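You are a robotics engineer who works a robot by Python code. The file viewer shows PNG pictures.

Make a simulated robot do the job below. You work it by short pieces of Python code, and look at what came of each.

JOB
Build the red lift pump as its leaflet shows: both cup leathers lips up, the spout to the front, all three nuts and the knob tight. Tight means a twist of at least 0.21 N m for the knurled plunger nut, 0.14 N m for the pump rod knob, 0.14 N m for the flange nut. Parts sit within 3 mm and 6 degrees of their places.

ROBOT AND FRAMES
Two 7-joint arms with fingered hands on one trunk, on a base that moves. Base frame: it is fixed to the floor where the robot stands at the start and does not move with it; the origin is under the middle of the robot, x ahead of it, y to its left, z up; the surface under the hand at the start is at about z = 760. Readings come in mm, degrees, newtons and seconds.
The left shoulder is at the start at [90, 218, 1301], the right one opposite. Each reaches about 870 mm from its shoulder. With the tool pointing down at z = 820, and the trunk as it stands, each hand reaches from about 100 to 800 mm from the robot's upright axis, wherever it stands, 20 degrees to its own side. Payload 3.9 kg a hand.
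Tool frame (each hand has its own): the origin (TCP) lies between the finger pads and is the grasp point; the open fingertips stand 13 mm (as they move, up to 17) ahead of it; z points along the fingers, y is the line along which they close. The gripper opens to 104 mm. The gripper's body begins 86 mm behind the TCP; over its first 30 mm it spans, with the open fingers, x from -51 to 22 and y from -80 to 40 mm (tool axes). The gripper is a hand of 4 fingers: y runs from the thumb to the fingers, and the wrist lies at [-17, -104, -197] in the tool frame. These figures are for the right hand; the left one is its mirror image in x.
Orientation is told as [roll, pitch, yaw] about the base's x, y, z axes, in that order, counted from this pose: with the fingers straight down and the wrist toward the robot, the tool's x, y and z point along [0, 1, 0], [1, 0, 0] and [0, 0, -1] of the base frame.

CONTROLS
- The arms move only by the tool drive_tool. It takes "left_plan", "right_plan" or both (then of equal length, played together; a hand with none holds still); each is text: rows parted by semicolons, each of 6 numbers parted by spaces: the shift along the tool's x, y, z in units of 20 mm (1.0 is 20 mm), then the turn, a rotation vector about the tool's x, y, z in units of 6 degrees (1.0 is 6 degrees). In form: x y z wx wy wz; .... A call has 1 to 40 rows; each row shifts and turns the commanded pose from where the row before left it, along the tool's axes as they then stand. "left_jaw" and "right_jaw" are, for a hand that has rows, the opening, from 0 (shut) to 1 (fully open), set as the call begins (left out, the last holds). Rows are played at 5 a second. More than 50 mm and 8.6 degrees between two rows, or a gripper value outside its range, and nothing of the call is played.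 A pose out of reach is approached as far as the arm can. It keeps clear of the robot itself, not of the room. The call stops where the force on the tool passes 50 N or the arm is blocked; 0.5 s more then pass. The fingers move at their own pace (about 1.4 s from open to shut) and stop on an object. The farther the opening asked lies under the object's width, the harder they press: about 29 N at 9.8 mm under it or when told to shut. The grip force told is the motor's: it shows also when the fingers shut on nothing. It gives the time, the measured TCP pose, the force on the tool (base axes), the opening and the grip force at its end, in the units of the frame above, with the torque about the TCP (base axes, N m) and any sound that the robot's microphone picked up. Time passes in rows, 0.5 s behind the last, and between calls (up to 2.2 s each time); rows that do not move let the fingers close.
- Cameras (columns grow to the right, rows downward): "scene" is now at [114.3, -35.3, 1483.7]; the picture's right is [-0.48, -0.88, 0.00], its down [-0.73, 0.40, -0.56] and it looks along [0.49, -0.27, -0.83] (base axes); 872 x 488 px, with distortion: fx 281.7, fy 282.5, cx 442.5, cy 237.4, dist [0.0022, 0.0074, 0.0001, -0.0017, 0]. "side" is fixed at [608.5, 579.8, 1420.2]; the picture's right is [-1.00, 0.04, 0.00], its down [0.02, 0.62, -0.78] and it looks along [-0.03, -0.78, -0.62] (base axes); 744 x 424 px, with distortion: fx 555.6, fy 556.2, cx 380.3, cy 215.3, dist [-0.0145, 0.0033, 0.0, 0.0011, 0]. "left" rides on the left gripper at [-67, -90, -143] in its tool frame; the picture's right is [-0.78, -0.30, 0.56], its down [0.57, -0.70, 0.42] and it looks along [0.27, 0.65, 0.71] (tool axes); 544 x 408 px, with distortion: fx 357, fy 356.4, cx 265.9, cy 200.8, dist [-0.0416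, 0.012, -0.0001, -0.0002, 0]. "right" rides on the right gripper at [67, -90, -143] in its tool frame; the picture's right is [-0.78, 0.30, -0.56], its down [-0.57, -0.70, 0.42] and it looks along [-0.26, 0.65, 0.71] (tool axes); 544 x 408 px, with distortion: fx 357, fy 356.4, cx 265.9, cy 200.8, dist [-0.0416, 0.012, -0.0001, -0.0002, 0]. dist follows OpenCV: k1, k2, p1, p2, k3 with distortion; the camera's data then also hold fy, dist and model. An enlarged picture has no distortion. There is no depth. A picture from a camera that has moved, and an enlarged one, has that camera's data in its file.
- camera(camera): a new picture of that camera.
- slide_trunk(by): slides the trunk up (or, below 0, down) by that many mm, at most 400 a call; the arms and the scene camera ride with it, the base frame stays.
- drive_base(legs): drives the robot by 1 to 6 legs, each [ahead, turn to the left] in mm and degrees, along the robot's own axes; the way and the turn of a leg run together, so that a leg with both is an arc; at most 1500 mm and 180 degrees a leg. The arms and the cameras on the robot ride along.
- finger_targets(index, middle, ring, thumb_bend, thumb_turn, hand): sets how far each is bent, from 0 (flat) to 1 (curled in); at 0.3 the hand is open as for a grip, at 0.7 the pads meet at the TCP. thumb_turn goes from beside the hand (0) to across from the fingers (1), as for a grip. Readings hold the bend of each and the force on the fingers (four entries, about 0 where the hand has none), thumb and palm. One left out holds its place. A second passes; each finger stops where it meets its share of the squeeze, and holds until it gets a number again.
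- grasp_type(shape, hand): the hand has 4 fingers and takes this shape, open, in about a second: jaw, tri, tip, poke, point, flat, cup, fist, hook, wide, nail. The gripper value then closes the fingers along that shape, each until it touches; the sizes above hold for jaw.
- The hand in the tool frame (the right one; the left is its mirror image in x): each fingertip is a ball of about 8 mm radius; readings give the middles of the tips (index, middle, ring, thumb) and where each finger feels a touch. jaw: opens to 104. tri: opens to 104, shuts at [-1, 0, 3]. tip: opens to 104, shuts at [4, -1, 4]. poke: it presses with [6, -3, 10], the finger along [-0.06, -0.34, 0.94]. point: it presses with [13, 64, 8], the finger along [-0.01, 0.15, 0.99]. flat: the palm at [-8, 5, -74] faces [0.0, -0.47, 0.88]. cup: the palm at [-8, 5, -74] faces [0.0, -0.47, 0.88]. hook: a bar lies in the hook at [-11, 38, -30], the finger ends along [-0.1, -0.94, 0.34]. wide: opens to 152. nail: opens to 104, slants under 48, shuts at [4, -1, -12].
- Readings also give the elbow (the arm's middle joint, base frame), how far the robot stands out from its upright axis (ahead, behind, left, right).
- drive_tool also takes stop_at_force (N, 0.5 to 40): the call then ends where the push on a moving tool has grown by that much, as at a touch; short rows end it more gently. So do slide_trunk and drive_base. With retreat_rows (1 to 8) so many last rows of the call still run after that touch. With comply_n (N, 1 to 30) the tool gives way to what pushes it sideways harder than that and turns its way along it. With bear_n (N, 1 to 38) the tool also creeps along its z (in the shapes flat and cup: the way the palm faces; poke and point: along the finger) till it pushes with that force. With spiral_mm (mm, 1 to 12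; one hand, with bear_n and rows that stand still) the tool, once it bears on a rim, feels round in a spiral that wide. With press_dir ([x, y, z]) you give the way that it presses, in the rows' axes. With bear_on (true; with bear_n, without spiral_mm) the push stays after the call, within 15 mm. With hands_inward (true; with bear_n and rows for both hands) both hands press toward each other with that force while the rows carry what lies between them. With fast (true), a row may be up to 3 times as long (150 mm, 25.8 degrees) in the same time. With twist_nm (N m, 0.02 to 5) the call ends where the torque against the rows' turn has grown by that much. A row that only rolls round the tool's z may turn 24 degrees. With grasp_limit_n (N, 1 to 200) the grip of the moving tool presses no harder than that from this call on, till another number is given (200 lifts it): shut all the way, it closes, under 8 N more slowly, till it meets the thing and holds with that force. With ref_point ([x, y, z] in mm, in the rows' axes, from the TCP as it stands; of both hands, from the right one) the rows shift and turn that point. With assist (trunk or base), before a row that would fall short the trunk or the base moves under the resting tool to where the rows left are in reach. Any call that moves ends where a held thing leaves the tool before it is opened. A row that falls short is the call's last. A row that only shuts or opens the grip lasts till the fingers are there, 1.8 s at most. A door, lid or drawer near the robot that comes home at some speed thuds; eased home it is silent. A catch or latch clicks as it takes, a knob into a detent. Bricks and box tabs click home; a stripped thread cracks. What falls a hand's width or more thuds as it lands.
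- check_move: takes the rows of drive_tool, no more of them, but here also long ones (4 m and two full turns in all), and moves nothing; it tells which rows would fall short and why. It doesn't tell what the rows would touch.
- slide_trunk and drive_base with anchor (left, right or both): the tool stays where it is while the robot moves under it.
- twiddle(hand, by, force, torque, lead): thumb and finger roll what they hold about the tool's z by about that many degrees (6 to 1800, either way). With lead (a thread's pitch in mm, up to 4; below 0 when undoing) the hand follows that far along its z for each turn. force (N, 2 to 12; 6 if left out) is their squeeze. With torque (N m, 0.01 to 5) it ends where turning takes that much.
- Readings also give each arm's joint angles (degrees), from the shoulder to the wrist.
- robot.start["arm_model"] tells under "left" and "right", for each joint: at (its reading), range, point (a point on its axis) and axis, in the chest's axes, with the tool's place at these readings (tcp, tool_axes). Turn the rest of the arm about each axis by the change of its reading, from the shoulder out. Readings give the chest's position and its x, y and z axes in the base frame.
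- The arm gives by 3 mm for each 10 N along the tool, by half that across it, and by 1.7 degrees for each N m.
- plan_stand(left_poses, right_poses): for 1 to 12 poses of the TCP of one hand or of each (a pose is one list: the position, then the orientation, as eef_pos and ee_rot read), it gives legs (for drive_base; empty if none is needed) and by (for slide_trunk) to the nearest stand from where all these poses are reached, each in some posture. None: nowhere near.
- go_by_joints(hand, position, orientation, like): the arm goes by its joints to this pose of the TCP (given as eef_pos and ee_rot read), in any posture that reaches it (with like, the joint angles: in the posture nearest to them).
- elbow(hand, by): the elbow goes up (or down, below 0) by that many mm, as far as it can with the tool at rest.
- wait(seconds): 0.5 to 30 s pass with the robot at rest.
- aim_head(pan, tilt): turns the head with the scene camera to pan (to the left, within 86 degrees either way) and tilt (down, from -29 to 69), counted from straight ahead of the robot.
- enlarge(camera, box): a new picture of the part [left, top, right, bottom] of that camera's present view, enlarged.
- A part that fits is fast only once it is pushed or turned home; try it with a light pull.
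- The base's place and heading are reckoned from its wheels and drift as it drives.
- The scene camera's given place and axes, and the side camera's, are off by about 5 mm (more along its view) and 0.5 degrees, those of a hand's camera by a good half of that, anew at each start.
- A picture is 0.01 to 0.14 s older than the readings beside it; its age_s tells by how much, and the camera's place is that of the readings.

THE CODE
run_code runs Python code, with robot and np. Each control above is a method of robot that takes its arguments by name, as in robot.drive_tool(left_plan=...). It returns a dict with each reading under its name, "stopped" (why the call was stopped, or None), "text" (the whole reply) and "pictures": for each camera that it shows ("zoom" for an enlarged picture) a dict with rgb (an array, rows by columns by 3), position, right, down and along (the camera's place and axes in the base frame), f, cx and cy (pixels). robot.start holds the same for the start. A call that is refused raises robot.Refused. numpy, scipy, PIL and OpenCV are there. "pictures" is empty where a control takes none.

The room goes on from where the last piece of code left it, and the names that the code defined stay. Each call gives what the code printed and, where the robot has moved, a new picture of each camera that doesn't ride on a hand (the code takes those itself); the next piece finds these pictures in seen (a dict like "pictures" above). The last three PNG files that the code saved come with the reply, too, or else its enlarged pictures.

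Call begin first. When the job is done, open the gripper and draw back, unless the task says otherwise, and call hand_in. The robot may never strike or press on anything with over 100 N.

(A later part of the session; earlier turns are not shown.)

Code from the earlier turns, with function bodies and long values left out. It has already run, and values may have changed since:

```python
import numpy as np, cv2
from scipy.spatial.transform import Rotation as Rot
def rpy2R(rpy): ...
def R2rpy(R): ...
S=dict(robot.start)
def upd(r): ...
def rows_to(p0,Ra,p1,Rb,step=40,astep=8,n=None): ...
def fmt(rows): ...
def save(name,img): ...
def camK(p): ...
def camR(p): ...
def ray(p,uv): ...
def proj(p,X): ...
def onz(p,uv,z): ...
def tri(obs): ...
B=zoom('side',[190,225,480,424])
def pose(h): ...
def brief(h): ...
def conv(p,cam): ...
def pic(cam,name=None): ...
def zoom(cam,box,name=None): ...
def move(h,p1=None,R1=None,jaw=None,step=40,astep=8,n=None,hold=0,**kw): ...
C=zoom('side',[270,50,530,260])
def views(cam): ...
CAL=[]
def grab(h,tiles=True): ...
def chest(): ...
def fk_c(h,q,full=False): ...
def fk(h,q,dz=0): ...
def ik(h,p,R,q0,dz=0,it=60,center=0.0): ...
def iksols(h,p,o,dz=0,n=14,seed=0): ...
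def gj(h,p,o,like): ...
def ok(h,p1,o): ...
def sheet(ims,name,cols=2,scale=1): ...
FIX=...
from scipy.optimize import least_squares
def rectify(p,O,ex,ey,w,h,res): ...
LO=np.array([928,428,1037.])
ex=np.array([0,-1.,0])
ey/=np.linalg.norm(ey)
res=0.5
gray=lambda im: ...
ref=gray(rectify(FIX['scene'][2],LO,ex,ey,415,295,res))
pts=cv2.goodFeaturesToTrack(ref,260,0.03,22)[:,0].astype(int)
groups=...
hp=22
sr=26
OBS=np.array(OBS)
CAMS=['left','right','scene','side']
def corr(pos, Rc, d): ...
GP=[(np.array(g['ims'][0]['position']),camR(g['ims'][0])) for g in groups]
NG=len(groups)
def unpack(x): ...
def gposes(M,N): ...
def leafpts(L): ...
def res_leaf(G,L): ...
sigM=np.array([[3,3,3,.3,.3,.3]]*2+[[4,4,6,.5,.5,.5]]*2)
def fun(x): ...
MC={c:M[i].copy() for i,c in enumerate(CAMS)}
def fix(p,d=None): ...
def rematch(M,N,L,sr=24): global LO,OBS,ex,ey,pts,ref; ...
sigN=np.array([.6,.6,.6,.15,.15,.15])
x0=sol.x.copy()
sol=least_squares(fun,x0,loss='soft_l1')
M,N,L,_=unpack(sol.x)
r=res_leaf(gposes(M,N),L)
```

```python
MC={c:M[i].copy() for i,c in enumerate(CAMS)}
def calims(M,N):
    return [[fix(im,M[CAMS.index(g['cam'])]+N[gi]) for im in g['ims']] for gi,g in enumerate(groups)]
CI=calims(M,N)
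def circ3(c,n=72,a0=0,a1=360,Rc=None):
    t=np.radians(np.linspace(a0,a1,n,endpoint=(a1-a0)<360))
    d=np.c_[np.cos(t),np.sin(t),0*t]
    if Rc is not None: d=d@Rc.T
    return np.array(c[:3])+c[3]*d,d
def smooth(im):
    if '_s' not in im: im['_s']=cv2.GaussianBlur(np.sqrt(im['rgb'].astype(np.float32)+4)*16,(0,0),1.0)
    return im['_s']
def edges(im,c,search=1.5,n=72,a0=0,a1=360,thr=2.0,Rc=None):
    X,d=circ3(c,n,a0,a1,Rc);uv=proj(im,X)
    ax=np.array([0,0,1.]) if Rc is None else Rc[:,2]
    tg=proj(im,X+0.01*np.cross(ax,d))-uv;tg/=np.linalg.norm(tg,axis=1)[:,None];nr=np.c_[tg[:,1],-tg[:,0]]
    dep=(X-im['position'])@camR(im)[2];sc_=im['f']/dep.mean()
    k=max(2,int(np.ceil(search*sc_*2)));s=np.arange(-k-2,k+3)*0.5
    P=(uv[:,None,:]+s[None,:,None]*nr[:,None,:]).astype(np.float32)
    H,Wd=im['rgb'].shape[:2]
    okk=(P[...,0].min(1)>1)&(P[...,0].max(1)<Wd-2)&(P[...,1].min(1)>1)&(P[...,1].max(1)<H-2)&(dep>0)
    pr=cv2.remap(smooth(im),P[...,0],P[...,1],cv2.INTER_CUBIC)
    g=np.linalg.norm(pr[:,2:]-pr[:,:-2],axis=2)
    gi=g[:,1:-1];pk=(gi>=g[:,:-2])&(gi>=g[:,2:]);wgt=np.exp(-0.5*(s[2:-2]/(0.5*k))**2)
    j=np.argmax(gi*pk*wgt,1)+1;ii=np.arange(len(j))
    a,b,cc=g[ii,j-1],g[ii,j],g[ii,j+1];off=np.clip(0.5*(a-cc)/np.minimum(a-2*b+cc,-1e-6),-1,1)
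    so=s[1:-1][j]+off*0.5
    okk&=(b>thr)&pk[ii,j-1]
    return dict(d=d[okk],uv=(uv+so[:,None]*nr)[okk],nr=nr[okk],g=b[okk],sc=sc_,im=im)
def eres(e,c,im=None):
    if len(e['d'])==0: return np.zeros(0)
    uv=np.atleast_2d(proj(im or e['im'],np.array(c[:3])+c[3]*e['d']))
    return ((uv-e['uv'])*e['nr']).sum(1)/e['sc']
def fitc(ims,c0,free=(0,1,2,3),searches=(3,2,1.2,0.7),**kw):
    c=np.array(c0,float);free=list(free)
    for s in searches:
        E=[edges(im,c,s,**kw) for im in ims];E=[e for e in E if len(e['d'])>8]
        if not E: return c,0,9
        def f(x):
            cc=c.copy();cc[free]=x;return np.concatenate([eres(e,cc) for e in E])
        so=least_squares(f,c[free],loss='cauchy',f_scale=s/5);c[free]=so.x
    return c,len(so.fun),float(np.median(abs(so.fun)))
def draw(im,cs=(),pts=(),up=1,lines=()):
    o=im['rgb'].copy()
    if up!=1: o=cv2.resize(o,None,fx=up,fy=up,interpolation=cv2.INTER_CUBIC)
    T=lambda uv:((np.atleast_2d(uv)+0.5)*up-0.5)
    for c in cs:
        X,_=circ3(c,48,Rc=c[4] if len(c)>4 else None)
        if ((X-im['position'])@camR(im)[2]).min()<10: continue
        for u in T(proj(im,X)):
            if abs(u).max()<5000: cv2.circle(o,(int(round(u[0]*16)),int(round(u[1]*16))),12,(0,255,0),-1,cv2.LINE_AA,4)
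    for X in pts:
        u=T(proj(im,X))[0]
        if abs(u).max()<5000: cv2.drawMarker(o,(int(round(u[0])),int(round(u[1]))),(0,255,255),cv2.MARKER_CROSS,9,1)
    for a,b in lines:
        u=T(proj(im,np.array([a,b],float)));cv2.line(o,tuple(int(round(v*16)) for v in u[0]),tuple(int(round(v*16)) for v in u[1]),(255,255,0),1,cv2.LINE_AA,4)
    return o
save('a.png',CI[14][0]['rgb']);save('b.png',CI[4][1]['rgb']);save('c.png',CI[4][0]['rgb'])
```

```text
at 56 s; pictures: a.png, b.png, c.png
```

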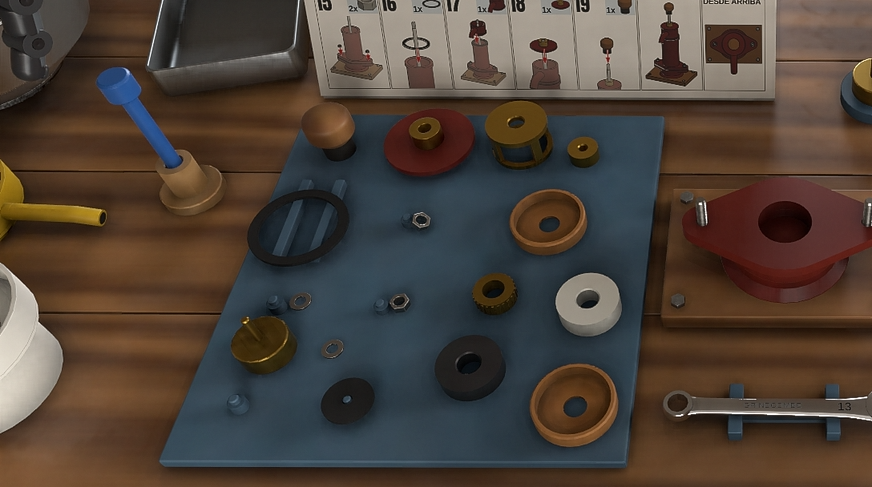

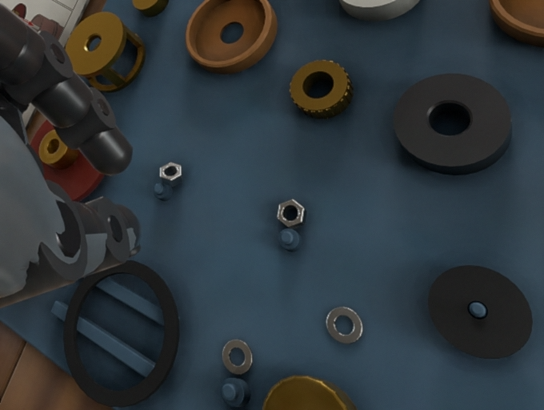

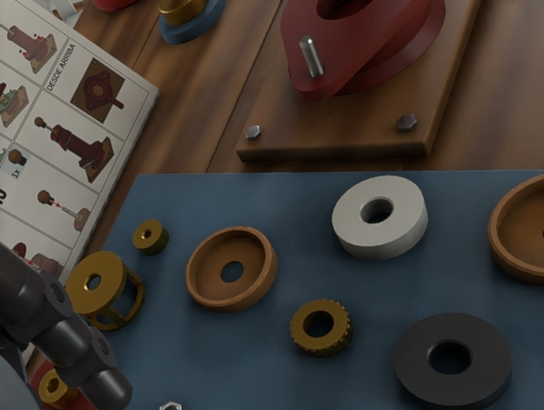

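```python
a_,b_,c_,d_=CI[14][0],CI[15][0],CI[4][1],CI[4][0]
ALL=[im for g in CI for im in (g if len(g)<3 or g[0]['cam'] in('scene','side') else g[:2])]
G0={'cage':([(a_,(516,122)),(b_,(247,65)),(d_,(92,283))],20,5),'weight':([(a_,(583,147)),(b_,(295,43)),(d_,(146,234))],10,2.5),
'lidhub':([(a_,(425,127)),(b_,(190,141)),(c_,(53,146))],10,4.5),'white':([(a_,(588,297)),(b_,(489,73)),(d_,(377,210))],19,7),
'black':([(a_,(469,362)),(b_,(519,163)),(c_,(449,117))],20,7),'knurl':([(a_,(493,289)),(b_,(439,133)),(c_,(319,85))],13,6),
'cup1':([(a_,(547,216)),(b_,(370,87)),(d_,(230,266))],24,22),'cup2':([(a_,(574,399)),(b_,(591,108))],24,22),
'disc':([(a_,(347,400)),(b_,(518,262)),(c_,(478,310))],15,0),'seat':([(a_,(260,337)),(b_,(408,320))],17,0),
'nut1':([(a_,(421,219)),(b_,(307,181)),(c_,(170,171))],3.5,0),'nut2':([(a_,(400,301)),(b_,(406,213)),(c_,(290,212))],3.5,0),
'w1':([(a_,(301,300)),(b_,(353,301)),(c_,(237,356))],7,3.7),'w2':([(a_,(333,348)),(b_,(434,281)),(c_,(344,324))],7,3.7),
'ring':([(a_,(298,227)),(b_,(249,285)),(c_,(121,333))],32,26)}
P={}
for k,(ob,ro,ri) in G0.items():
    X,e=tri(ob);print(k,X,e,end=' ')
    c,n,m=fitc(ALL,np.r_[X,ro]);P[k]=c;print('out',c,n,round(m,2),end=' ')
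    if ri: ci,n,m=fitc(ALL,np.r_[c[:3],ri],searches=(1.5,1,.6));P[k+'_i']=ci;print('in',ci,n,round(m,2),end='')
    print()
save('a.png',draw(a_,P.values(),up=1.3));save('b.png',draw(c_,P.values(),up=1.6))
```

```text
cage [718.75 224.48 805.27] [0.71, 0.82, 1.2] out [718.94 224.36 805.74  25.49] 1158 0.15 in [718.72 223.96 805.05   6.48] 1513 0.21
weight [709.09 169.81 785.4 ] [0.44, 0.91, 1.25] out [709.17 170.24 784.84  12.72] 1381 0.15 in [709.08 169.82 784.19   3.2 ] 1290 0.21
lidhub [719.63 302.87 797.69] [0.58, 0.2, 0.66] out [719.36 303.08 797.77  13.25] 1092 0.19 in [719.5  303.01 797.78   5.06] 1171 0.18
white [550.69 145.53 789.18] [1.17, 0.51, 0.78] out [550.93 145.82 789.42  23.8 ] 1475 0.12 in [550.82 145.72 788.54   8.29] 1566 0.14
black [496.11 224.23 788.1 ] [0.3, 0.29, 0.48] out [496.26 224.74 787.14  23.66] 1023 0.17 in [496.23 224.64 785.93   8.36] 955 0.19
knurl [560.51 218.91 787.45] [0.3, 0.82, 0.96] out [561.5  218.97 785.87  15.46] 1400 0.2 in [562.22 219.36 783.81   5.42] 612 0.33
cup1 [632.02 189.04 783.77] [2.08, 0.75, 1.68] out [632.91 188.99 782.81  24.67] 1284 0.36 in [633.61 188.71 781.64  22.26] 1139 0.39
cup2 [467.52 145.97 783.8 ] [1.2, 1.2] out [467.03 146.14 786.29  26.4 ] 856 0.18 in [467.05 146.67 785.64  22.21] 504 0.37
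disc [467.06 304.24 785.47] [0.11, 0.35, 0.26] out [467.31 304.06 785.36  17.84] 617 0.14 
seat [513.54 377.37 792.7 ] [0.76, 0.76] out [513.36 377.93 792.68  18.74] 493 0.25 
nut1 [632.54 291.11 781.21] [0.68, 0.7, 0.28] out [632.59 290.76 780.66   3.56] 1066 0.23 
nut2 [554.94 290.21 779.33] [0.12, 0.15, 0.22] out [554.86 290.61 779.45   3.84] 930 0.16 
w1 [557.53 367.52 775.99] [0.47, 0.17, 0.35] out [558.03 368.05 774.99   8.09] 687 0.18 in [558.01 368.01 775.19   3.97] 693 0.17
w2 [515.7  331.65 774.49] [0.44, 0.31, 0.25] out [515.5  331.67 775.14   8.09] 707 0.18 in [515.52 331.69 775.08   3.96] 706 0.14
ring [622.41 386.85 782.95] [1.03, 0.5, 1.53] out [623.64 386.41 783.11  29.79] 627 0.29 in [623.57 386.62 783.01  25.86] 346 0.42
at 56 s; pictures: a.png, b.png
```

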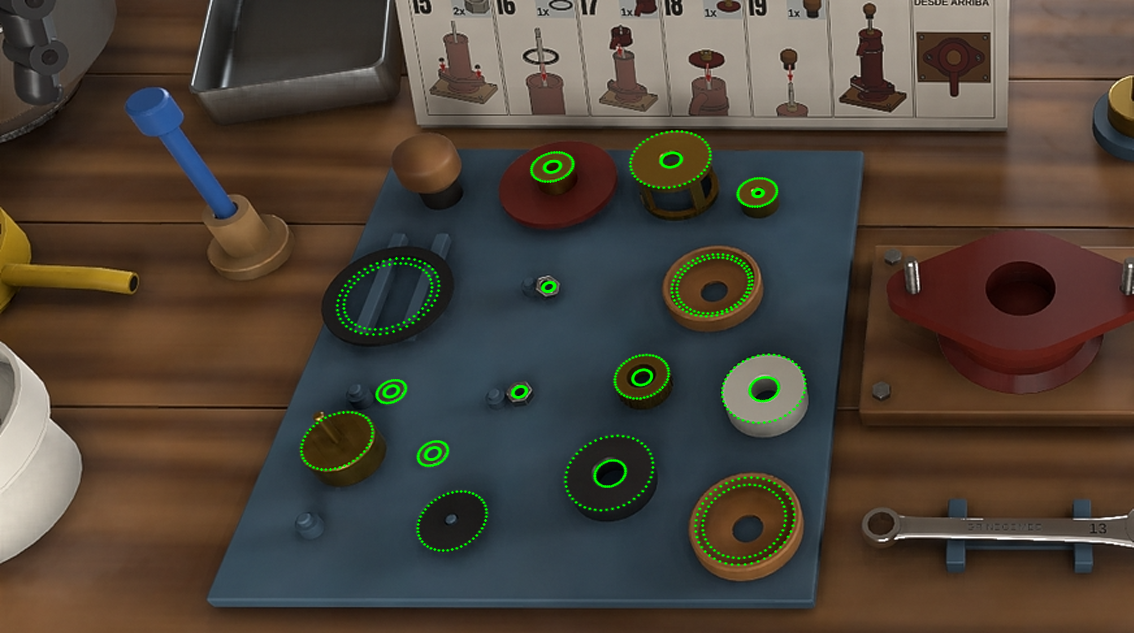

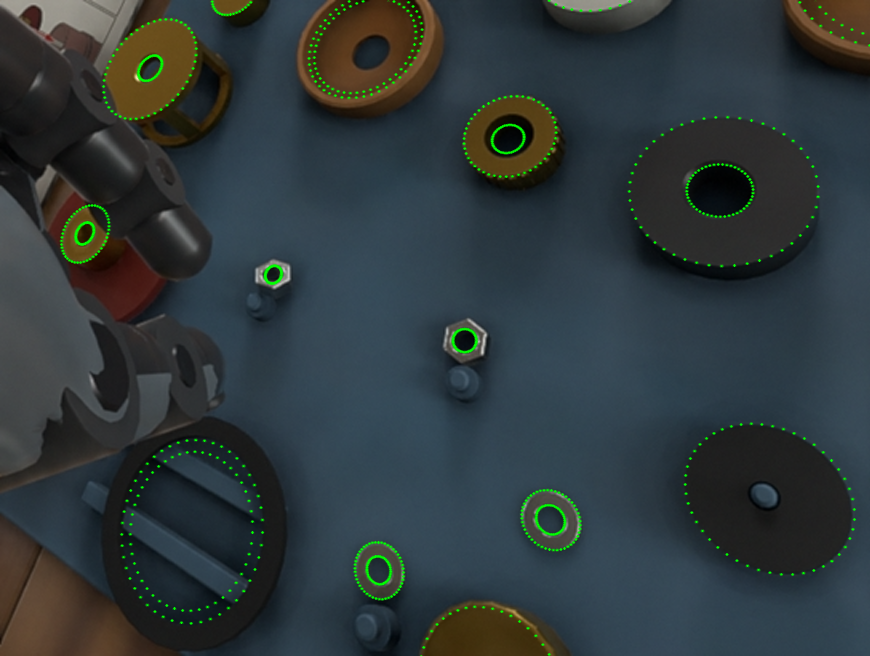

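```python
for k,c0 in dict(cup1=[632.5,189,785,29.5],cup1_i=[632.5,189,785,26],cup2=[467.3,146,785,29.5],cup2_i=[467.3,146,785,26],cup1_h=[632.5,189,776,8],cup2_h=[467.3,146,776,8],ring=[622.5,386.8,783,37.5],ring_i=[622.5,386.8,783,31],seat=[513.5,377.5,791,20],lid=[719.4,303,783,35],knurl_i=[561.4,219,786,8]).items():
    c,n,m=fitc(ALL,c0,searches=(2,1.2,.7));P[k]=c;print(k,c,n,round(m,2))
e_=CI[14][1];f_=CI[15][1]
save('a.png',draw(e_,[],up=1));save('b.png',CI[8][0]['rgb']);save('c.png',draw(a_,P.values(),up=1))
```

```text
cup1 [632.4  188.58 785.23  30.07] 1615 0.17
cup1_i [632.7  188.83 785.97  26.43] 1618 0.12
cup2 [466.88 146.04 785.4   30.1 ] 852 0.19
cup2_i [467.03 146.14 786.28  26.4 ] 856 0.18
cup1_h [632.6  188.75 776.18   8.18] 1699 0.15
cup2_h [466.85 146.08 776.66   8.23] 680 0.2
ring [623.77 386.37 783.31  39.06] 645 0.3
ring_i [623.61 386.41 783.13  29.78] 626 0.31
seat [513.3  377.35 791.75  19.77] 497 0.18
lid [719.12 303.28 784.    37.73] 982 0.19
knurl_i [561.43 219.   786.22   8.19] 1428 0.11
at 56 s; pictures: a.png, b.png, c.png
```

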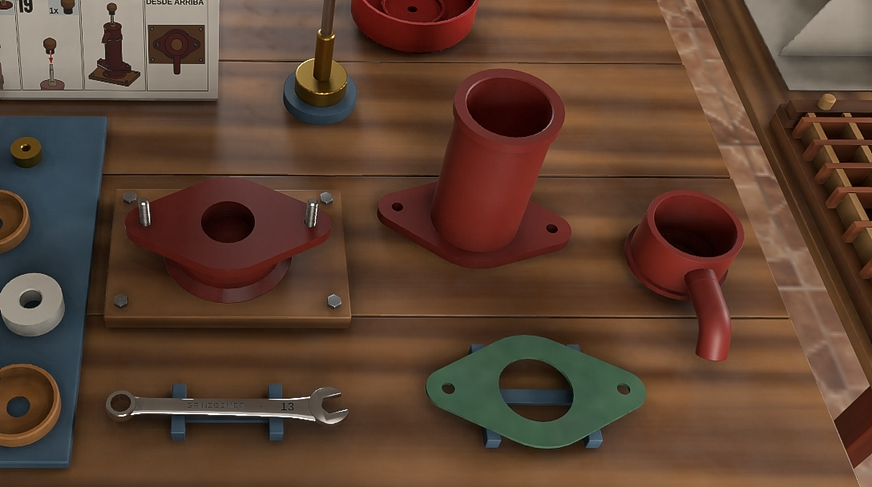

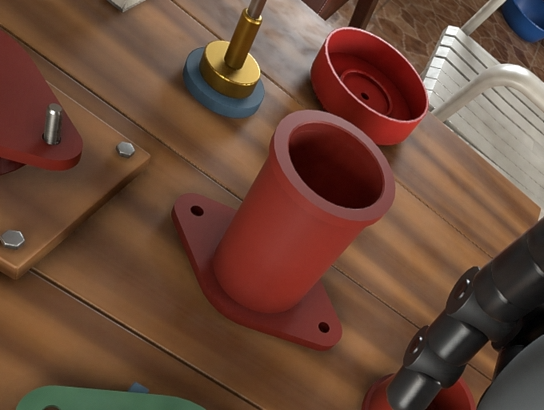

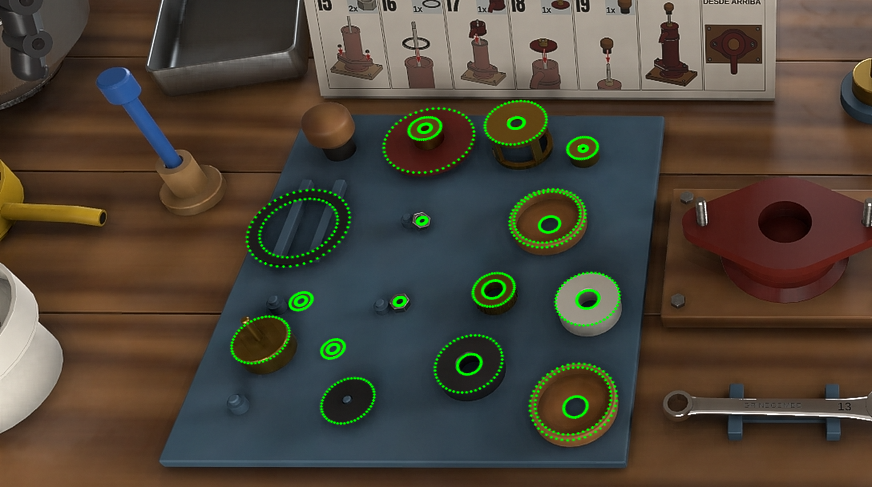

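```python
g_=CI[8][0]
G1={'base':([(e_,(228,221)),(f_,(356,284))],20),'cyl_o':([(e_,(509,106)),(f_,(395,96)),(g_,(334,165))],37),'cyl_i':([(e_,(509,106)),(f_,(395,96)),(g_,(334,165))],30),
'gask':([(e_,(536,390)),(f_,(543,226))],27),'spout_o':([(e_,(695,226)),(f_,(472,113))],37),'spout_i':([(e_,(695,226)),(f_,(472,113))],31),
'plun':([(e_,(321,76)),(f_,(216,215)),(g_,(231,62))],22),'cylhL':([(e_,(397,206)),(f_,(360,232)),(g_,(196,211))],4.5),'cylhR':([(e_,(552,229)),(g_,(323,327))],4.5),
'gaskL':([(e_,(448,388)),(f_,(528,255))],4.5),'gaskR':([(e_,(624,388)),(f_,(557,194))],4.5)}
for k,(ob,ro) in G1.items():
    X,e=tri(ob);print(k,X,e,end=' ')
    c,n,m=fitc(ALL,np.r_[X,ro],searches=(3,2,1.2,.7) if ro>6 else (1.5,1,.6));P[k]=c;print('fit',c,n,round(m,2))
for n,ob in dict(studL=[(e_,(143,204)),(f_,(329,300))],studR=[(e_,(313,203)),(f_,(381,228)),(g_,(53,107))],hubtop=[(e_,(325,34)),(f_,(213,177)),(g_,(252,13))]).items(): print(n,*tri(ob))
# joint refinement
keys=[k for k in P if k not in('nut1','nut2','lid')]
def gather(search):
    EE=[]
    for gi,g in enumerate(groups):
        ims=CI[gi] if g['cam'] in('scene','side') else CI[gi][:2]
        for k in keys:
            best=None
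            for im in ims:
                e=edges(im,P[k],search,n=36,thr=3)
                if len(e['d'])>14 and (best is None or len(e['d'])>len(best['d'])): best=e
            if best is None: continue
            r=eres(best,P[k])
            if np.median(abs(r-np.median(r)))>search*0.3: continue
            im=best['im'];EE.append((gi,keys.index(k),best['d'],(best['uv']-[im['cx'],im['cy']])/im['f'],best['nr']))
    return EE
rematch(M,N,L,sr=12)
for it in range(2):
    EE=gather(1.2 if it==0 else 0.8)
    gi_=np.concatenate([[e[0]]*len(e[2]) for e in EE]);ki_=np.concatenate([[e[1]]*len(e[2]) for e in EE]);dd=np.vstack([e[2] for e in EE]);xy=np.vstack([e[3] for e in EE]);nn=np.vstack([e[4] for e in EE])
    def fun2(x):
        M,N,L,Cc=unpack(x);G=gposes(M,N);Cc=Cc.reshape(-1,4)
        X=Cc[ki_,:3]+Cc[ki_,3:]*dd
        c=np.einsum('nij,nj->ni',np.array([g[1] for g in G])[gi_],X-np.array([g[0] for g in G])[gi_])
        r=((c[:,:2]/c[:,2:]-xy)*nn).sum(1)*c[:,2]/0.4
        return np.r_[r,res_leaf(G,L),(M/sigM).ravel(),(N/sigN).ravel(),L/30]
    x0=np.r_[M.ravel(),N.ravel(),L*(it>0),np.concatenate([P[k] for k in keys])]
    s2=least_squares(fun2,x0,loss='soft_l1',max_nfev=15);M,N,L,Cc=unpack(s2.x)
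    for k,c in zip(keys,Cc.reshape(-1,4)): P[k]=c.copy()
    CI=calims(M,N)
MC={c:M[i].copy() for i,c in enumerate(CAMS)}
print();print(M,L,N.std(0),np.median(abs(s2.fun[:len(dd)]))*.4)
for k in keys: print(k,P[k],end='; ')
ALL=[im for g in CI for im in (g if g[0]['cam'] in('scene','side') else g[:2])]
save('a.png',draw(CI[14][1],P.values()));save('b.png',draw(CI[15][1],P.values()))
```

```text
base [605.1   -2.99 814.35] [0.48, 0.48] fit [605.08  -2.68 814.59  20.5 ] 1173 0.13
cyl_o [ 644.26 -207.55  900.29] [0.88, 0.31, 0.75] fit [ 645.17 -206.89  900.1    39.44] 176 0.19
cyl_i [ 644.26 -207.55  900.29] [0.88, 0.31, 0.75] fit [ 644.1  -206.5   900.32   30.52] 172 0.17
gask [ 481.12 -226.47  773.82] [0.45, 0.45] fit [ 480.62 -224.44  777.41   25.71] 181 0.2
spout_o [ 602.17 -362.46  814.81] [0.78, 0.78] fit [ 601.34 -361.53  816.11   35.86] 217 0.34
spout_i [ 602.17 -362.46  814.81] [0.78, 0.78] fit [ 602.47 -362.43  814.73   30.56] 204 0.28
plun [793.82 -88.87 791.47] [1.97, 0.47, 1.65] fit [791.44 -86.63 793.64  22.89] 578 0.31
cylhL [ 656.61 -145.81  771.29] [1.28, 1.04, 1.52] fit [ 655.33 -144.12  772.16    4.4 ] 401 0.14
cylhR [ 640.96 -273.73  761.42] [0.75, 0.75] fit [ 641.15 -273.62  762.98    4.53] 223 0.11
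gaskL [ 480.74 -161.75  777.97] [0.2, 0.2] fit [ 481.31 -162.34  777.12    4.06] 372 0.23
gaskR [ 481.42 -289.68  776.87] [0.14, 0.14] fit [ 481.04 -288.94  777.27    4.66] 142 0.11
studL [604.41  60.29 838.29] [1.35, 1.35]
studR [606.25 -67.09 837.25] [1.12, 1.7, 2.81]
hubtop [794.92 -88.48 839.27] [1.65, 2.3, 3.66]
0 left 117; 1 left 120; 2 left 119; 3 left 113; 4 left 96; 5 left 20; 6 left 17; 7 left 90; 8 right 0; 9 right 145; 10 right 32; 11 right 3; 12 right 77; 13 right 175; 14 scene 219; 15 side 218; 
[[ 4.32 -4.09  0.61  0.02 -0.03 -0.16]
 [-2.31 -7.51  4.69  0.08  0.08 -0.25]
 [-2.75 -1.62 20.7  -0.02 -0.48  0.25]
 [11.87  0.82 17.47  0.02  0.35  0.45]] [-9.39 -0.21  5.55 -0.11 -0.04  0.1  -2.35 -2.33  0.2  -0.15] [1.65 1.76 1.62 0.08 0.19 0.05] 0.10084928368102881
cage [713.11 223.34 813.34  25.01]; cage_i [713.01 223.   812.57   6.4 ]; weight [703.73 170.47 792.82  12.43]; weight_i [703.78 169.92 792.2    3.2 ]; lidhub [713.37 300.27 805.33  12.94]; lidhub_i [713.45 300.29 805.35   4.93]; white [549.19 146.27 797.19  23.28]; white_i [549.11 146.19 796.31   8.09]; black [495.51 223.3  795.22  23.12]; black_i [495.45 223.13 794.3    8.19]; knurl [559.22 217.79 794.05  15.14]; knurl_i [559.2  217.83 794.3    7.99]; cup1 [628.7  188.28 793.16  29.41]; cup1_i [628.95 188.5  794.    25.83]; cup2 [467.08 146.26 793.31  29.43]; cup2_i [467.18 146.43 794.4   25.85]; disc [467.17 300.81 793.12  17.42]; seat [511.9  372.39 799.36  19.29]; w1 [555.59 363.43 783.11   7.88]; w1_i [555.61 363.42 783.21   3.87]; w2 [514.07 327.78 783.36   7.9 ]; w2_i [514.12 327.82 783.34   3.91]; ring [620.15 381.63 790.81  38.14]; ring_i [619.69 381.4  791.    29.27]; cup1_h [628.8  188.4  784.47   7.99]; cup2_h [467.11 146.33 784.7    8.04]; base [602.23   1.36 822.28  20.01]; cyl_o [ 141.46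    2.6  1397.14    0.  ]; cyl_i [ 141.46    2.6  1397.14   -0.  ]; gask [ 313.87  760.46 1408.67   -0.  ]; spout_o [ 1006.52  2448.63  1213.21 -3703.33]; spout_i [ 141.46    2.6  1397.14   -0.  ]; plun [783.94 -80.33 802.42  22.41]; cylhL [ 651.2  -136.43  781.8     4.19]; cylhR [ 388.48 -207.61 1122.74   -0.  ]; gaskL [ 481.4  -154.27  786.54    4.24]; gaskR [-1582.09  -438.21   698.28  2979.51];
at 56 s; pictures: a.png, b.png
```

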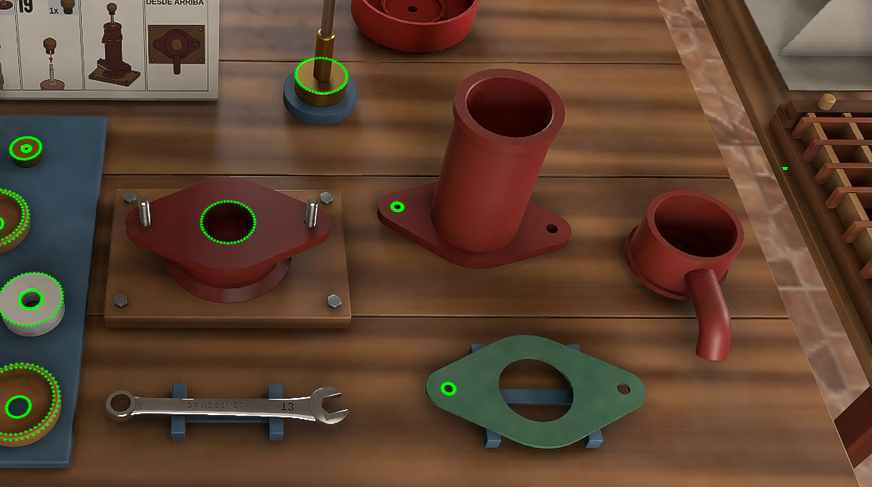

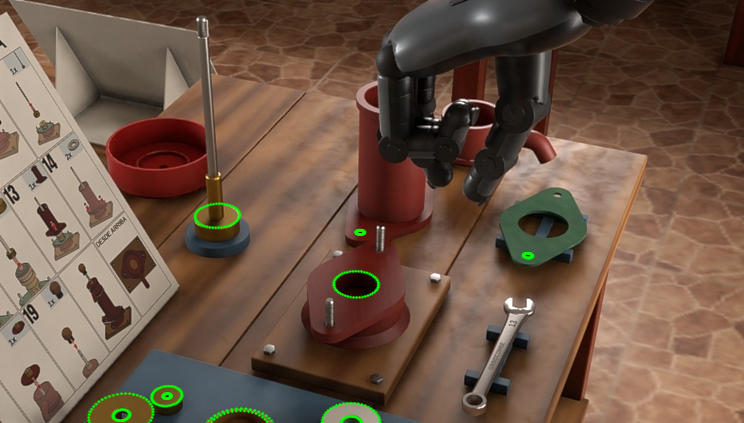

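```python
bad=['cyl_o','cyl_i','gask','spout_o','spout_i','cylhR','gaskR','cylhL','gaskL']
keys=[k for k in keys if k not in bad]
def res_leaf(G,L):
    X=leafpts(L);out=[]
    for gi in range(NG):
        o=OBS[OBS[:,0]==gi]
        if len(o)==0: continue
        c=(X[o[:,1].astype(int)]-G[gi][0])@G[gi][1].T
        d0=np.linalg.norm(GP[gi][0]-[850,220,900])
        out.append(((c[:,:2]/c[:,2:]-o[:,2:])*d0).ravel()/0.5)
    return np.concatenate(out)
for it in range(2):
    EE=gather(1.0 if it==0 else 0.7)
    gi_=np.concatenate([[e[0]]*len(e[2]) for e in EE]);ki_=np.concatenate([[e[1]]*len(e[2]) for e in EE]);dd=np.vstack([e[2] for e in EE]);xy=np.vstack([e[3] for e in EE]);nn=np.vstack([e[4] for e in EE])
    d0=np.linalg.norm(np.array([P[k][:3] for k in keys])[ki_]-np.array([g[0] for g in GP])[gi_],axis=1)
    def fun2(x):
        M,N,L,Cc=unpack(x);G=gposes(M,N);Cc=Cc.reshape(-1,4)
        X=Cc[ki_,:3]+Cc[ki_,3:]*dd
        c=np.einsum('nij,nj->ni',np.array([g[1] for g in G])[gi_],X-np.array([g[0] for g in G])[gi_])
        r=((c[:,:2]/c[:,2:]-xy)*nn).sum(1)*d0/0.3
        r=np.sign(r)*np.sqrt(2*(np.sqrt(1+r*r)-1))*0.4
        rl=res_leaf(G,L);rl=np.sign(rl)*np.sqrt(2*(np.sqrt(1+rl*rl)-1))
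        return np.r_[r,rl,(M/sigM).ravel(),(N/sigN).ravel(),L/30]
    x0=np.r_[M.ravel(),N.ravel(),L,np.concatenate([P[k] for k in keys])]
    s2=least_squares(fun2,x0,max_nfev=15);M,N,L,Cc=unpack(s2.x)
    for k,c in zip(keys,Cc.reshape(-1,4)): P[k]=c.copy()
    CI=calims(M,N)
MC={c:M[i].copy() for i,c in enumerate(CAMS)}
print(M,L);print(N)
for k in keys: print(k,P[k],end='; ')
ALL=[im for g in CI for im in (g if g[0]['cam'] in('scene','side') else g[:2])]
print()
e_=CI[14][1];f_=CI[15][1];g_=CI[8][0]
G1={'cyl_o':([(e_,(509,106)),(f_,(395,96)),(g_,(334,165))],39),'cyl_i':([(e_,(509,106)),(f_,(395,96)),(g_,(334,165))],30),
'gask':([(e_,(536,390)),(f_,(543,226))],26),'spout_o':([(e_,(695,226)),(f_,(472,113))],36),'spout_i':([(e_,(695,226)),(f_,(472,113))],30.5),
'cylhL':([(e_,(397,206)),(f_,(360,232)),(g_,(196,211))],4.5),'cylhR':([(e_,(552,229)),(g_,(323,327))],4.5),
'gaskL':([(e_,(448,388)),(f_,(528,255))],4.5),'gaskR':([(e_,(624,388)),(f_,(557,194))],4.5)}
for k,(ob,ro) in G1.items():
    X,e=tri(ob);print(k,X,e,end=' ')
    c,n,m=fitc(ALL,np.r_[X,ro],searches=(3,2,1.2,.7) if ro>6 else (1.5,1,.6));P[k]=c;print('fit',c,n,round(m,2))
```

```text
[[ 4.26 -1.17 -1.14 -0.04 -0.07 -0.26]
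 [-0.95 -0.95  0.65  0.11 -0.03 -0.41]
 [ 2.75  2.44  5.41 -0.03 -0.52  0.14]
 [ 9.29  5.02 -4.83  0.06  0.28  0.35]] [ 3.    0.1  -1.6  -0.07 -0.05 -0.01  1.    1.03  0.16 -0.16]
[[-0.19 -0.21  0.24  0.06 -0.13 -0.08]
 [ 0.49  0.7  -0.18 -0.03 -0.08 -0.05]
 [ 0.06  0.74  1.08  0.1   0.05  0.04]
 [ 0.75 -0.   -0.53  0.06 -0.03  0.  ]
 [-0.55 -0.22  0.41 -0.08 -0.07 -0.03]
 [-0.6  -0.   -0.05 -0.11  0.13  0.06]
 [ 0.13 -0.12 -0.41 -0.03  0.04 -0.05]
 [ 0.08 -0.94 -0.6   0.02  0.07  0.03]
 [-0.   -0.   -0.    0.   -0.    0.  ]
 [-0.47  0.03  0.05 -0.11  0.15  0.09]
 [-0.1   0.35 -0.19  0.03  0.05  0.1 ]
 [ 0.41  0.33  0.02  0.13 -0.37 -0.34]
 [ 0.2  -0.65 -0.57  0.03  0.1   0.03]
 [-0.08 -0.09  0.72 -0.06  0.07  0.02]
 [ 0.06  0.05  0.05 -0.   -0.05  0.01]
 [ 0.21  0.11 -0.05  0.01  0.03  0.03]]
cage [720.79 224.35 803.    25.86]; cage_i [720.6  224.04 802.26   6.6 ]; weight [710.9  169.74 781.81  12.85]; weight_i [710.88 169.12 781.24   3.31]; lidhub [721.15 303.95 794.84  13.38]; lidhub_i [721.22 303.97 794.88   5.1 ]; white [551.01 145.03 786.33  24.07]; white_i [550.92 144.95 785.4    8.36]; black [495.64 224.8  784.3   23.91]; black_i [495.58 224.63 783.34   8.47]; knurl [561.53 218.97 783.11  15.64]; knurl_i [561.5  219.   783.36   8.27]; cup1 [633.38 188.3  782.11  30.43]; cup1_i [633.58 188.53 783.05  26.72]; cup2 [466.08 145.24 782.28  30.44]; cup2_i [466.17 145.37 783.42  26.74]; disc [466.49 305.03 782.14  18.03]; seat [512.92 379.   788.71  19.97]; w1 [558.05 369.62 771.94   8.16]; w1_i [558.08 369.61 772.02   4.01]; w2 [515.05 332.84 772.13   8.17]; w2_i [515.1  332.88 772.11   4.04]; ring [624.98 388.28 779.77  39.49]; ring_i [624.41 388.03 780.1   30.34]; cup1_h [633.44 188.45 773.18   8.27]; cup2_h [466.08 145.27 773.36   8.3 ]; base [605.54  -4.97 812.21  20.7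 ]; plun [793.19 -89.89 791.79  23.15]; 
cyl_o [ 643.8  -209.94  900.04] [0.29, 0.25, 0.32] fit [ 644.35 -210.32  900.16   39.77] 184 0.19
cyl_i [ 643.8  -209.94  900.04] [0.29, 0.25, 0.32] fit [ 644.55 -210.41  899.2    30.85] 176 0.2
gask [ 480.15 -230.64  771.54] [0.45, 0.45] fit [ 480.61 -229.62  774.55   26.77] 205 0.21
spout_o [ 602.08 -367.61  813.41] [0.81, 0.81] fit [ 601.64 -366.62  814.7    36.05] 221 0.28
spout_i [ 602.08 -367.61  813.41] [0.81, 0.81] fit [ 602.49 -367.76  813.18   30.88] 205 0.29
cylhL [ 656.39 -147.94  770.12] [0.21, 0.67, 0.79] fit [ 655.79 -147.52  770.28    4.43] 401 0.18
cylhR [ 633.93 -274.17  769.01] [0.87, 0.87] fit [ 634.83 -274.18  769.77    4.46] 234 0.11
gaskL [ 479.86 -165.42  775.49] [0.18, 0.18] fit [ 480.11 -165.64  775.57    4.47] 390 0.26
gaskR [ 480.36 -294.3   774.85] [0.15, 0.15] fit [ 480.46 -293.63  775.07    4.95] 174 0.17
at 56 s; pictures: none, as the robot has not moved
```

```python
def go(h,p1=None,o=None,jaw=None,check=True,quiet=False,**kw):
    p,R=pose(h)
    if p1 is None: p1=p
    R1=R if o is None else (rpy2R(o) if np.ndim(o)==1 else o)
    if check and not ok(h,p1,R1): raise RuntimeError('not in reach')
    r=move(h,p1,R1,jaw=jaw,**kw)
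    if not quiet: brief(h)
    if r.get('stopped') and 'stop_at_force' not in kw and 'twist_nm' not in kw: raise RuntimeError(r['stopped'])
    return r
def look(cam,X,half=40,name=None):
    # corrected, enlarged picture about a point, half-width in mm
    if cam in('left','right'):
        p,R=pose(cam);sg=-1 if cam=='left' else 1
        b=dict(BASECAM[cam]);b['position']=p+R@b['tp']
        b['right'],b['down'],b['along']=(R@b['tR'].T).T
    elif cam=='scene':
        b=conv(robot.camera(camera='scene')['pictures']['scene'],'scene') if S.get('_head')!=(tuple(S['head pan, tilt']),round(S['chest position'][2]/6)) else BASECAM['scene']
        BASECAM['scene']=b;S['_head']=(tuple(S['head pan, tilt']),round(S['chest position'][2]/6))
    else: b=BASECAM['side']
    b=fix(b);uv=proj(b,X);dep=(np.array(X)-b['position'])@camR(b)[2]
    H,Wd=b['rgb'].shape[:2];hh=max(b['f']*half/dep,H/12);hw=hh*Wd/H
    hh=min(hh,H/2);hw=min(hw,Wd/2)
    cx=np.clip(uv[0],hw,Wd-hw);cy=np.clip(uv[1],hh,H-hh)
    q=fix(zoom(cam,[cx-hw,cy-hh,cx+hw,cy+hh]))
    if name: save(name,q['rgb'])
    return q
BASECAM={'side':pic('side')}
for h in('left','right'):
    q=pic(h);p,R=pose(h);q['tp']=R.T@(q['position']-p);q['tR']=camR(q)@R;BASECAM[h]=q;print(q['tp'])
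def tips(h):
    p,R=pose(h);return p+np.array(S[h+'_fingertips'])@R.T
go('right',[600,-250,1030],[0,0,70]);go('right',[650,-185,995],[0,0,90])
upd(robot.grasp_type(shape='tri',hand='left'))
go('left',[513,379,850],[0,0,-50],jaw=0.55)
print(S['left_fingertips'],S['left_joint angles'])
def meas(k):
    q=look('left',P[k][:3],45);c,n,m=fitc([q],P[k],free=(0,1),searches=(3,1.5,.7));return q,c
q,c=meas('seat');print(pose('left')[0],c-P['seat'])
for d in ([0,0,0],[1,0,0],[1,0,0],[-1,0,0],[0,.5,0],[0,.5,0],[0,-.5,0]):
    p0=pose('left')[0];move('left',p0+d);q,c=meas('seat');print(d,'read',pose('left')[0]-p0,'vis',(c-P['seat'])[:2],R2rpy(pose('left')[1]))
save('a.png',draw(q,[c],pts=tips('left')));save('b.png',draw(fix(pic('left')),[c],pts=tips('left')));q=look('right',P['base'][:3],60);save('c.png',draw(q,[P['base']]))
```

```text
[ -67.66  -90.33 -144.22]
[  66.02  -89.37 -142.04]
right p [ 599.2 -249.7 1027.6] rpy [-0.1 -0.2 70.2] F [-0.3  0.2  0.3] T [-0.01 -0.01 -0.01] w 12.4 gf 0.1 ff [0.0, 0.0, 0.0, 0.0, 0.0, 0.0] stop: None
right p [ 652.6 -187.3  995. ] rpy [ 0.1  0.1 89.9] F [ 0.9  0.3 -0.3] T [-0.01 -0.02  0.01] w 12.4 gf 0.0 ff [0.1, 0.0, 0.0, 0.0, 0.0, 0.1] stop: None
left p [514.  379.6 849.3] rpy [ -0.1   0.3 -50.3] F [ 0.4 -0.6 -0.5] T [ 0.03 -0.01 -0.02] w 57.9 gf 0.0 ff [0.1, 0.0, 0.1, 0.0, 0.0, 0.0] stop: None
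[[-10.5, 35.9, 4.4], [11.0, 35.2, 4.0], [29.9, -7.2, -53.6], [-0.1, -36.8, 2.0]] [2.4, 61.7, -6.4, 102.1, 84.8, -63.3, -41.0]
[514.04 379.6  849.3 ] [-0.73 -0.4   0.    0.  ]
[0, 0, 0] read [ 0.38  0.39 -0.2 ] vis [-0.66 -0.35] [ -0.1   0.3 -50.3]
[1, 0, 0] read [-0.17  0.14  0.1 ] vis [-0.7  -0.23] [ -0.1   0.3 -50.2]
[1, 0, 0] read [0.31 2.   0.7 ] vis [-1.08 -0.04] [ -0.1   0.3 -50.2]
[-1, 0, 0] read [-0.82 -1.35 -1.3 ] vis [-2.9   0.59] [ -0.1   0.3 -50.2]
[0, 0.5, 0] read [0.05 0.13 0.  ] vis [-3.01  0.62] [ -0.1   0.3 -50.2]
[0, 0.5, 0] read [-0.04  0.09  0.  ] vis [-2.91  0.59] [ -0.1   0.3 -50.2]
[0, -0.5, 0] read [-1.38 -0.83  1.2 ] vis [-0.41  1.4 ] [ -0.1   0.3 -50.2]
at 65 s; pictures: scene, side, a.png, b.png, c.png
```

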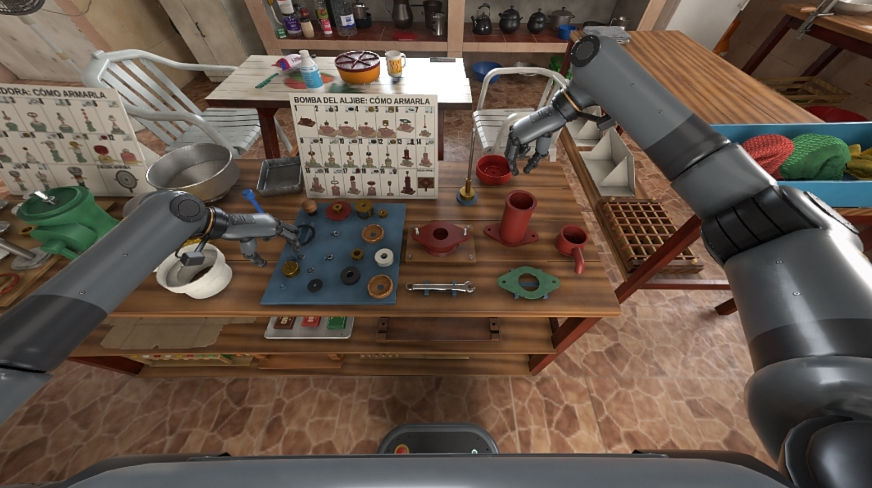

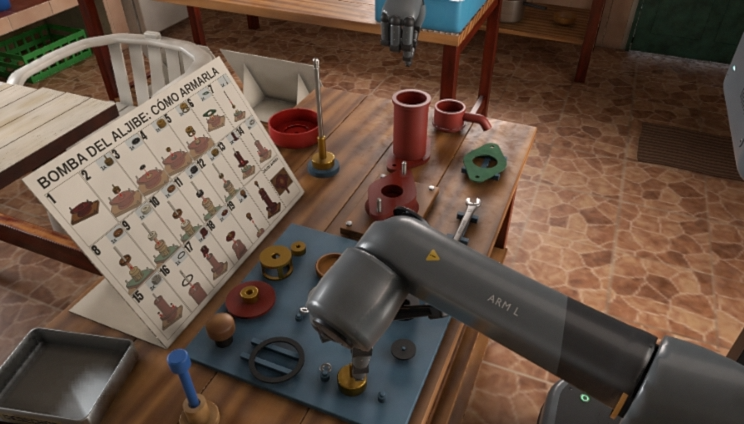

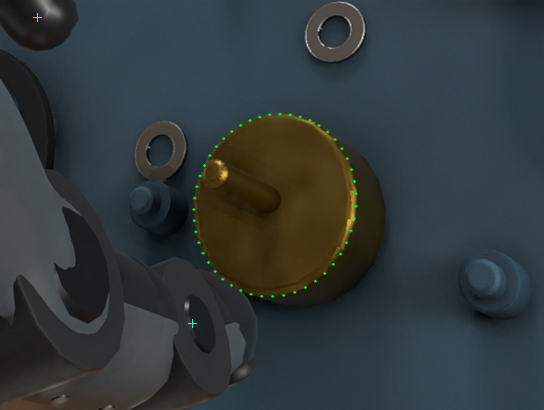

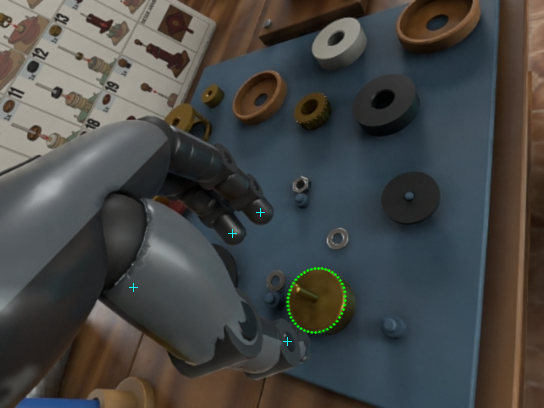

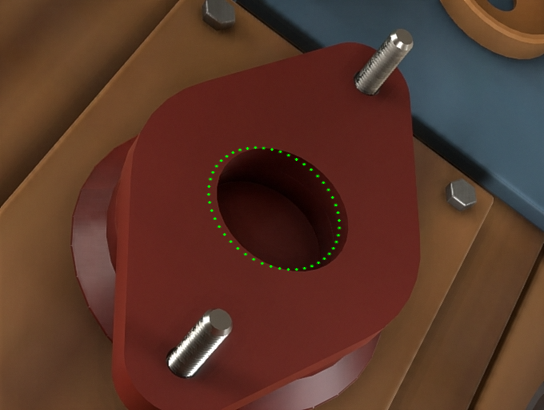

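```python
for c in CAL: print(c['h'][0],(c['R'].T@(c['ims'][0]['position']-c['p'])).round(1),end=' ')
print()
def locate(im,cs,searches=(4,2,1,.6),rot=False):
    # shift (and turn) of the camera that makes the known circles fit
    d=np.zeros(6);nf=6 if rot else 3
    for s in searches:
        q=fix(im,d);E=[(edges(q,c,s,thr=2.5),c) for c in cs];E=[(e,c) for e,c in E if len(e['d'])>15]
        def f(x):
            dd=np.zeros(6);dd[:nf]=x;qq=fix(im,dd)
            return np.r_[np.concatenate([eres(e,c,qq) for e,c in E]),x[:3]*0.1,x[3:]*2]
        so=least_squares(f,d[:nf],loss='cauchy',f_scale=s/5);d[:nf]=so.x
    return fix(im,d),d,float(np.median(abs(so.fun)))
def truepos():
    q=fix(zoom('left',[230,20,544,400]))
    q2,d,m=locate(q,[P[k] for k in('seat','w2','w2_i','disc','black','black_i','white','white_i','knurl_i','cup1_i')])
    return q2['position'],q['position'],m
t0,c0,m=truepos();print(t0,c0,m)
for d,hold in [([0,0,0],0),([1,0,0],0),([1,0,0],2),([1,0,0],0),([-1,0,0],0),([-2,0,0],0),([0,.5,0],0),([0,.5,0],0),([0,1,0],0),([0,-2,0],0),([0,0,-1],0),([0,0,-5],0)]:
    p0=pose('left')[0];r=move('left',p0+d,hold=hold);t1,c1,m=truepos();print(d,'true',t1-t0,'read',pose('left')[0]-p0,'camread',c1-c0,'err',c1-t1,round(m,2),S['clock']);t0,c0=t1,c1
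```

```text
l [ -67.7  -91.6 -142.8] l [ -66.8  -91.  -143.7] l [ -68.   -92.  -144.5] l [ -66.4  -90.1 -144.2] l [ -67.5  -91.2 -143.4] l [ -67.2  -90.4 -142.4] l [ -67.4  -91.6 -142.2] l [ -65.7  -92.6 -143.2] r [  66.8  -90.6 -142.7] r [  66.1  -90.7 -142.5] r [  68.1  -89.9 -144. ] r [  65.8  -90.7 -139.8] r [  65.5  -92.2 -141.3] r [  67.4  -91.5 -142.7] 
[400.46 404.64 991.92] [400.36 405.7  991.56] 0.1759960614497733
[0, 0, 0] true [0.03 0.17 0.05] read [ 0.01  0.22 -0.1 ] camread [ 0.1   0.26 -0.1 ] err [-0.02  1.16 -0.51] 0.16 65.1
[1, 0, 0] true [ 2.03  0.3  -0.19] read [ 2.27  0.79 -1.  ] camread [ 1.39 -0.91  0.1 ] err [-0.66 -0.05 -0.22] 0.17 65.7
[1, 0, 0] true [ 0.81 -0.01 -0.89] read [ 1.93  0.09 -0.5 ] camread [ 0.51  0.33 -0.81] err [-0.96  0.29 -0.14] 0.16 66.4
[1, 0, 0] true [1.45 0.32 0.05] read [ 0.13 -0.05 -1.  ] camread [ 2.22 -0.32 -0.2 ] err [-0.18 -0.35 -0.39] 0.15 66.9
[-1, 0, 0] true [-1.18  0.05  0.38] read [-0.39  0.38  1.5 ] camread [-0.82  0.62  2.4 ] err [0.17 0.22 1.64] 0.17 67.5
[-2, 0, 0] true [-2.38 -0.51  0.56] read [-2.82 -1.04  0.4 ] camread [-3.77 -0.14 -3.21] err [-1.21  0.59 -2.13] 0.16 68.2
[0, 0.5, 0] true [-0.02  0.06 -0.11] read [ 0.09  0.04 -0.1 ] camread [ 0.09  0.04 -0.1 ] err [-1.11  0.58 -2.12] 0.16 68.4
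[0, 0.5, 0] true [ 0.19  0.96 -0.08] read [0.83 1.57 0.3 ] camread [0.8 0.9 1.3] err [-0.5   0.52 -0.73] 0.17 69.1
[0, 1, 0] true [-0.04  1.    0.02] read [-1.13  0.81 -1.  ] camread [0.07 1.56 0.7 ] err [-0.38  1.08 -0.05] 0.16 69.4
[0, -2, 0] true [-0.56 -2.7   0.07] read [-0.21 -2.72  0.5 ] camread [-0.52 -2.53  0.4 ] err [-0.34  1.26  0.28] 0.17 70.1
[0, 0, -1] true [ 0.86  0.58 -1.66] read [ 0.85  0.05 -1.6 ] camread [ 1.01 -0.54 -1.99] err [-0.19  0.14 -0.05] 0.17 70.6
[0, 0, -5] true [-1.01 -0.18 -4.98] read [-1.26  0.86 -4.7 ] camread [-2.11  0.81 -5.1 ] err [-1.29  1.13 -0.17] 0.16 71.1
at 71 s; pictures: scene, side, 175_zoom.png, 177_zoom.png, 179_zoom.png
```

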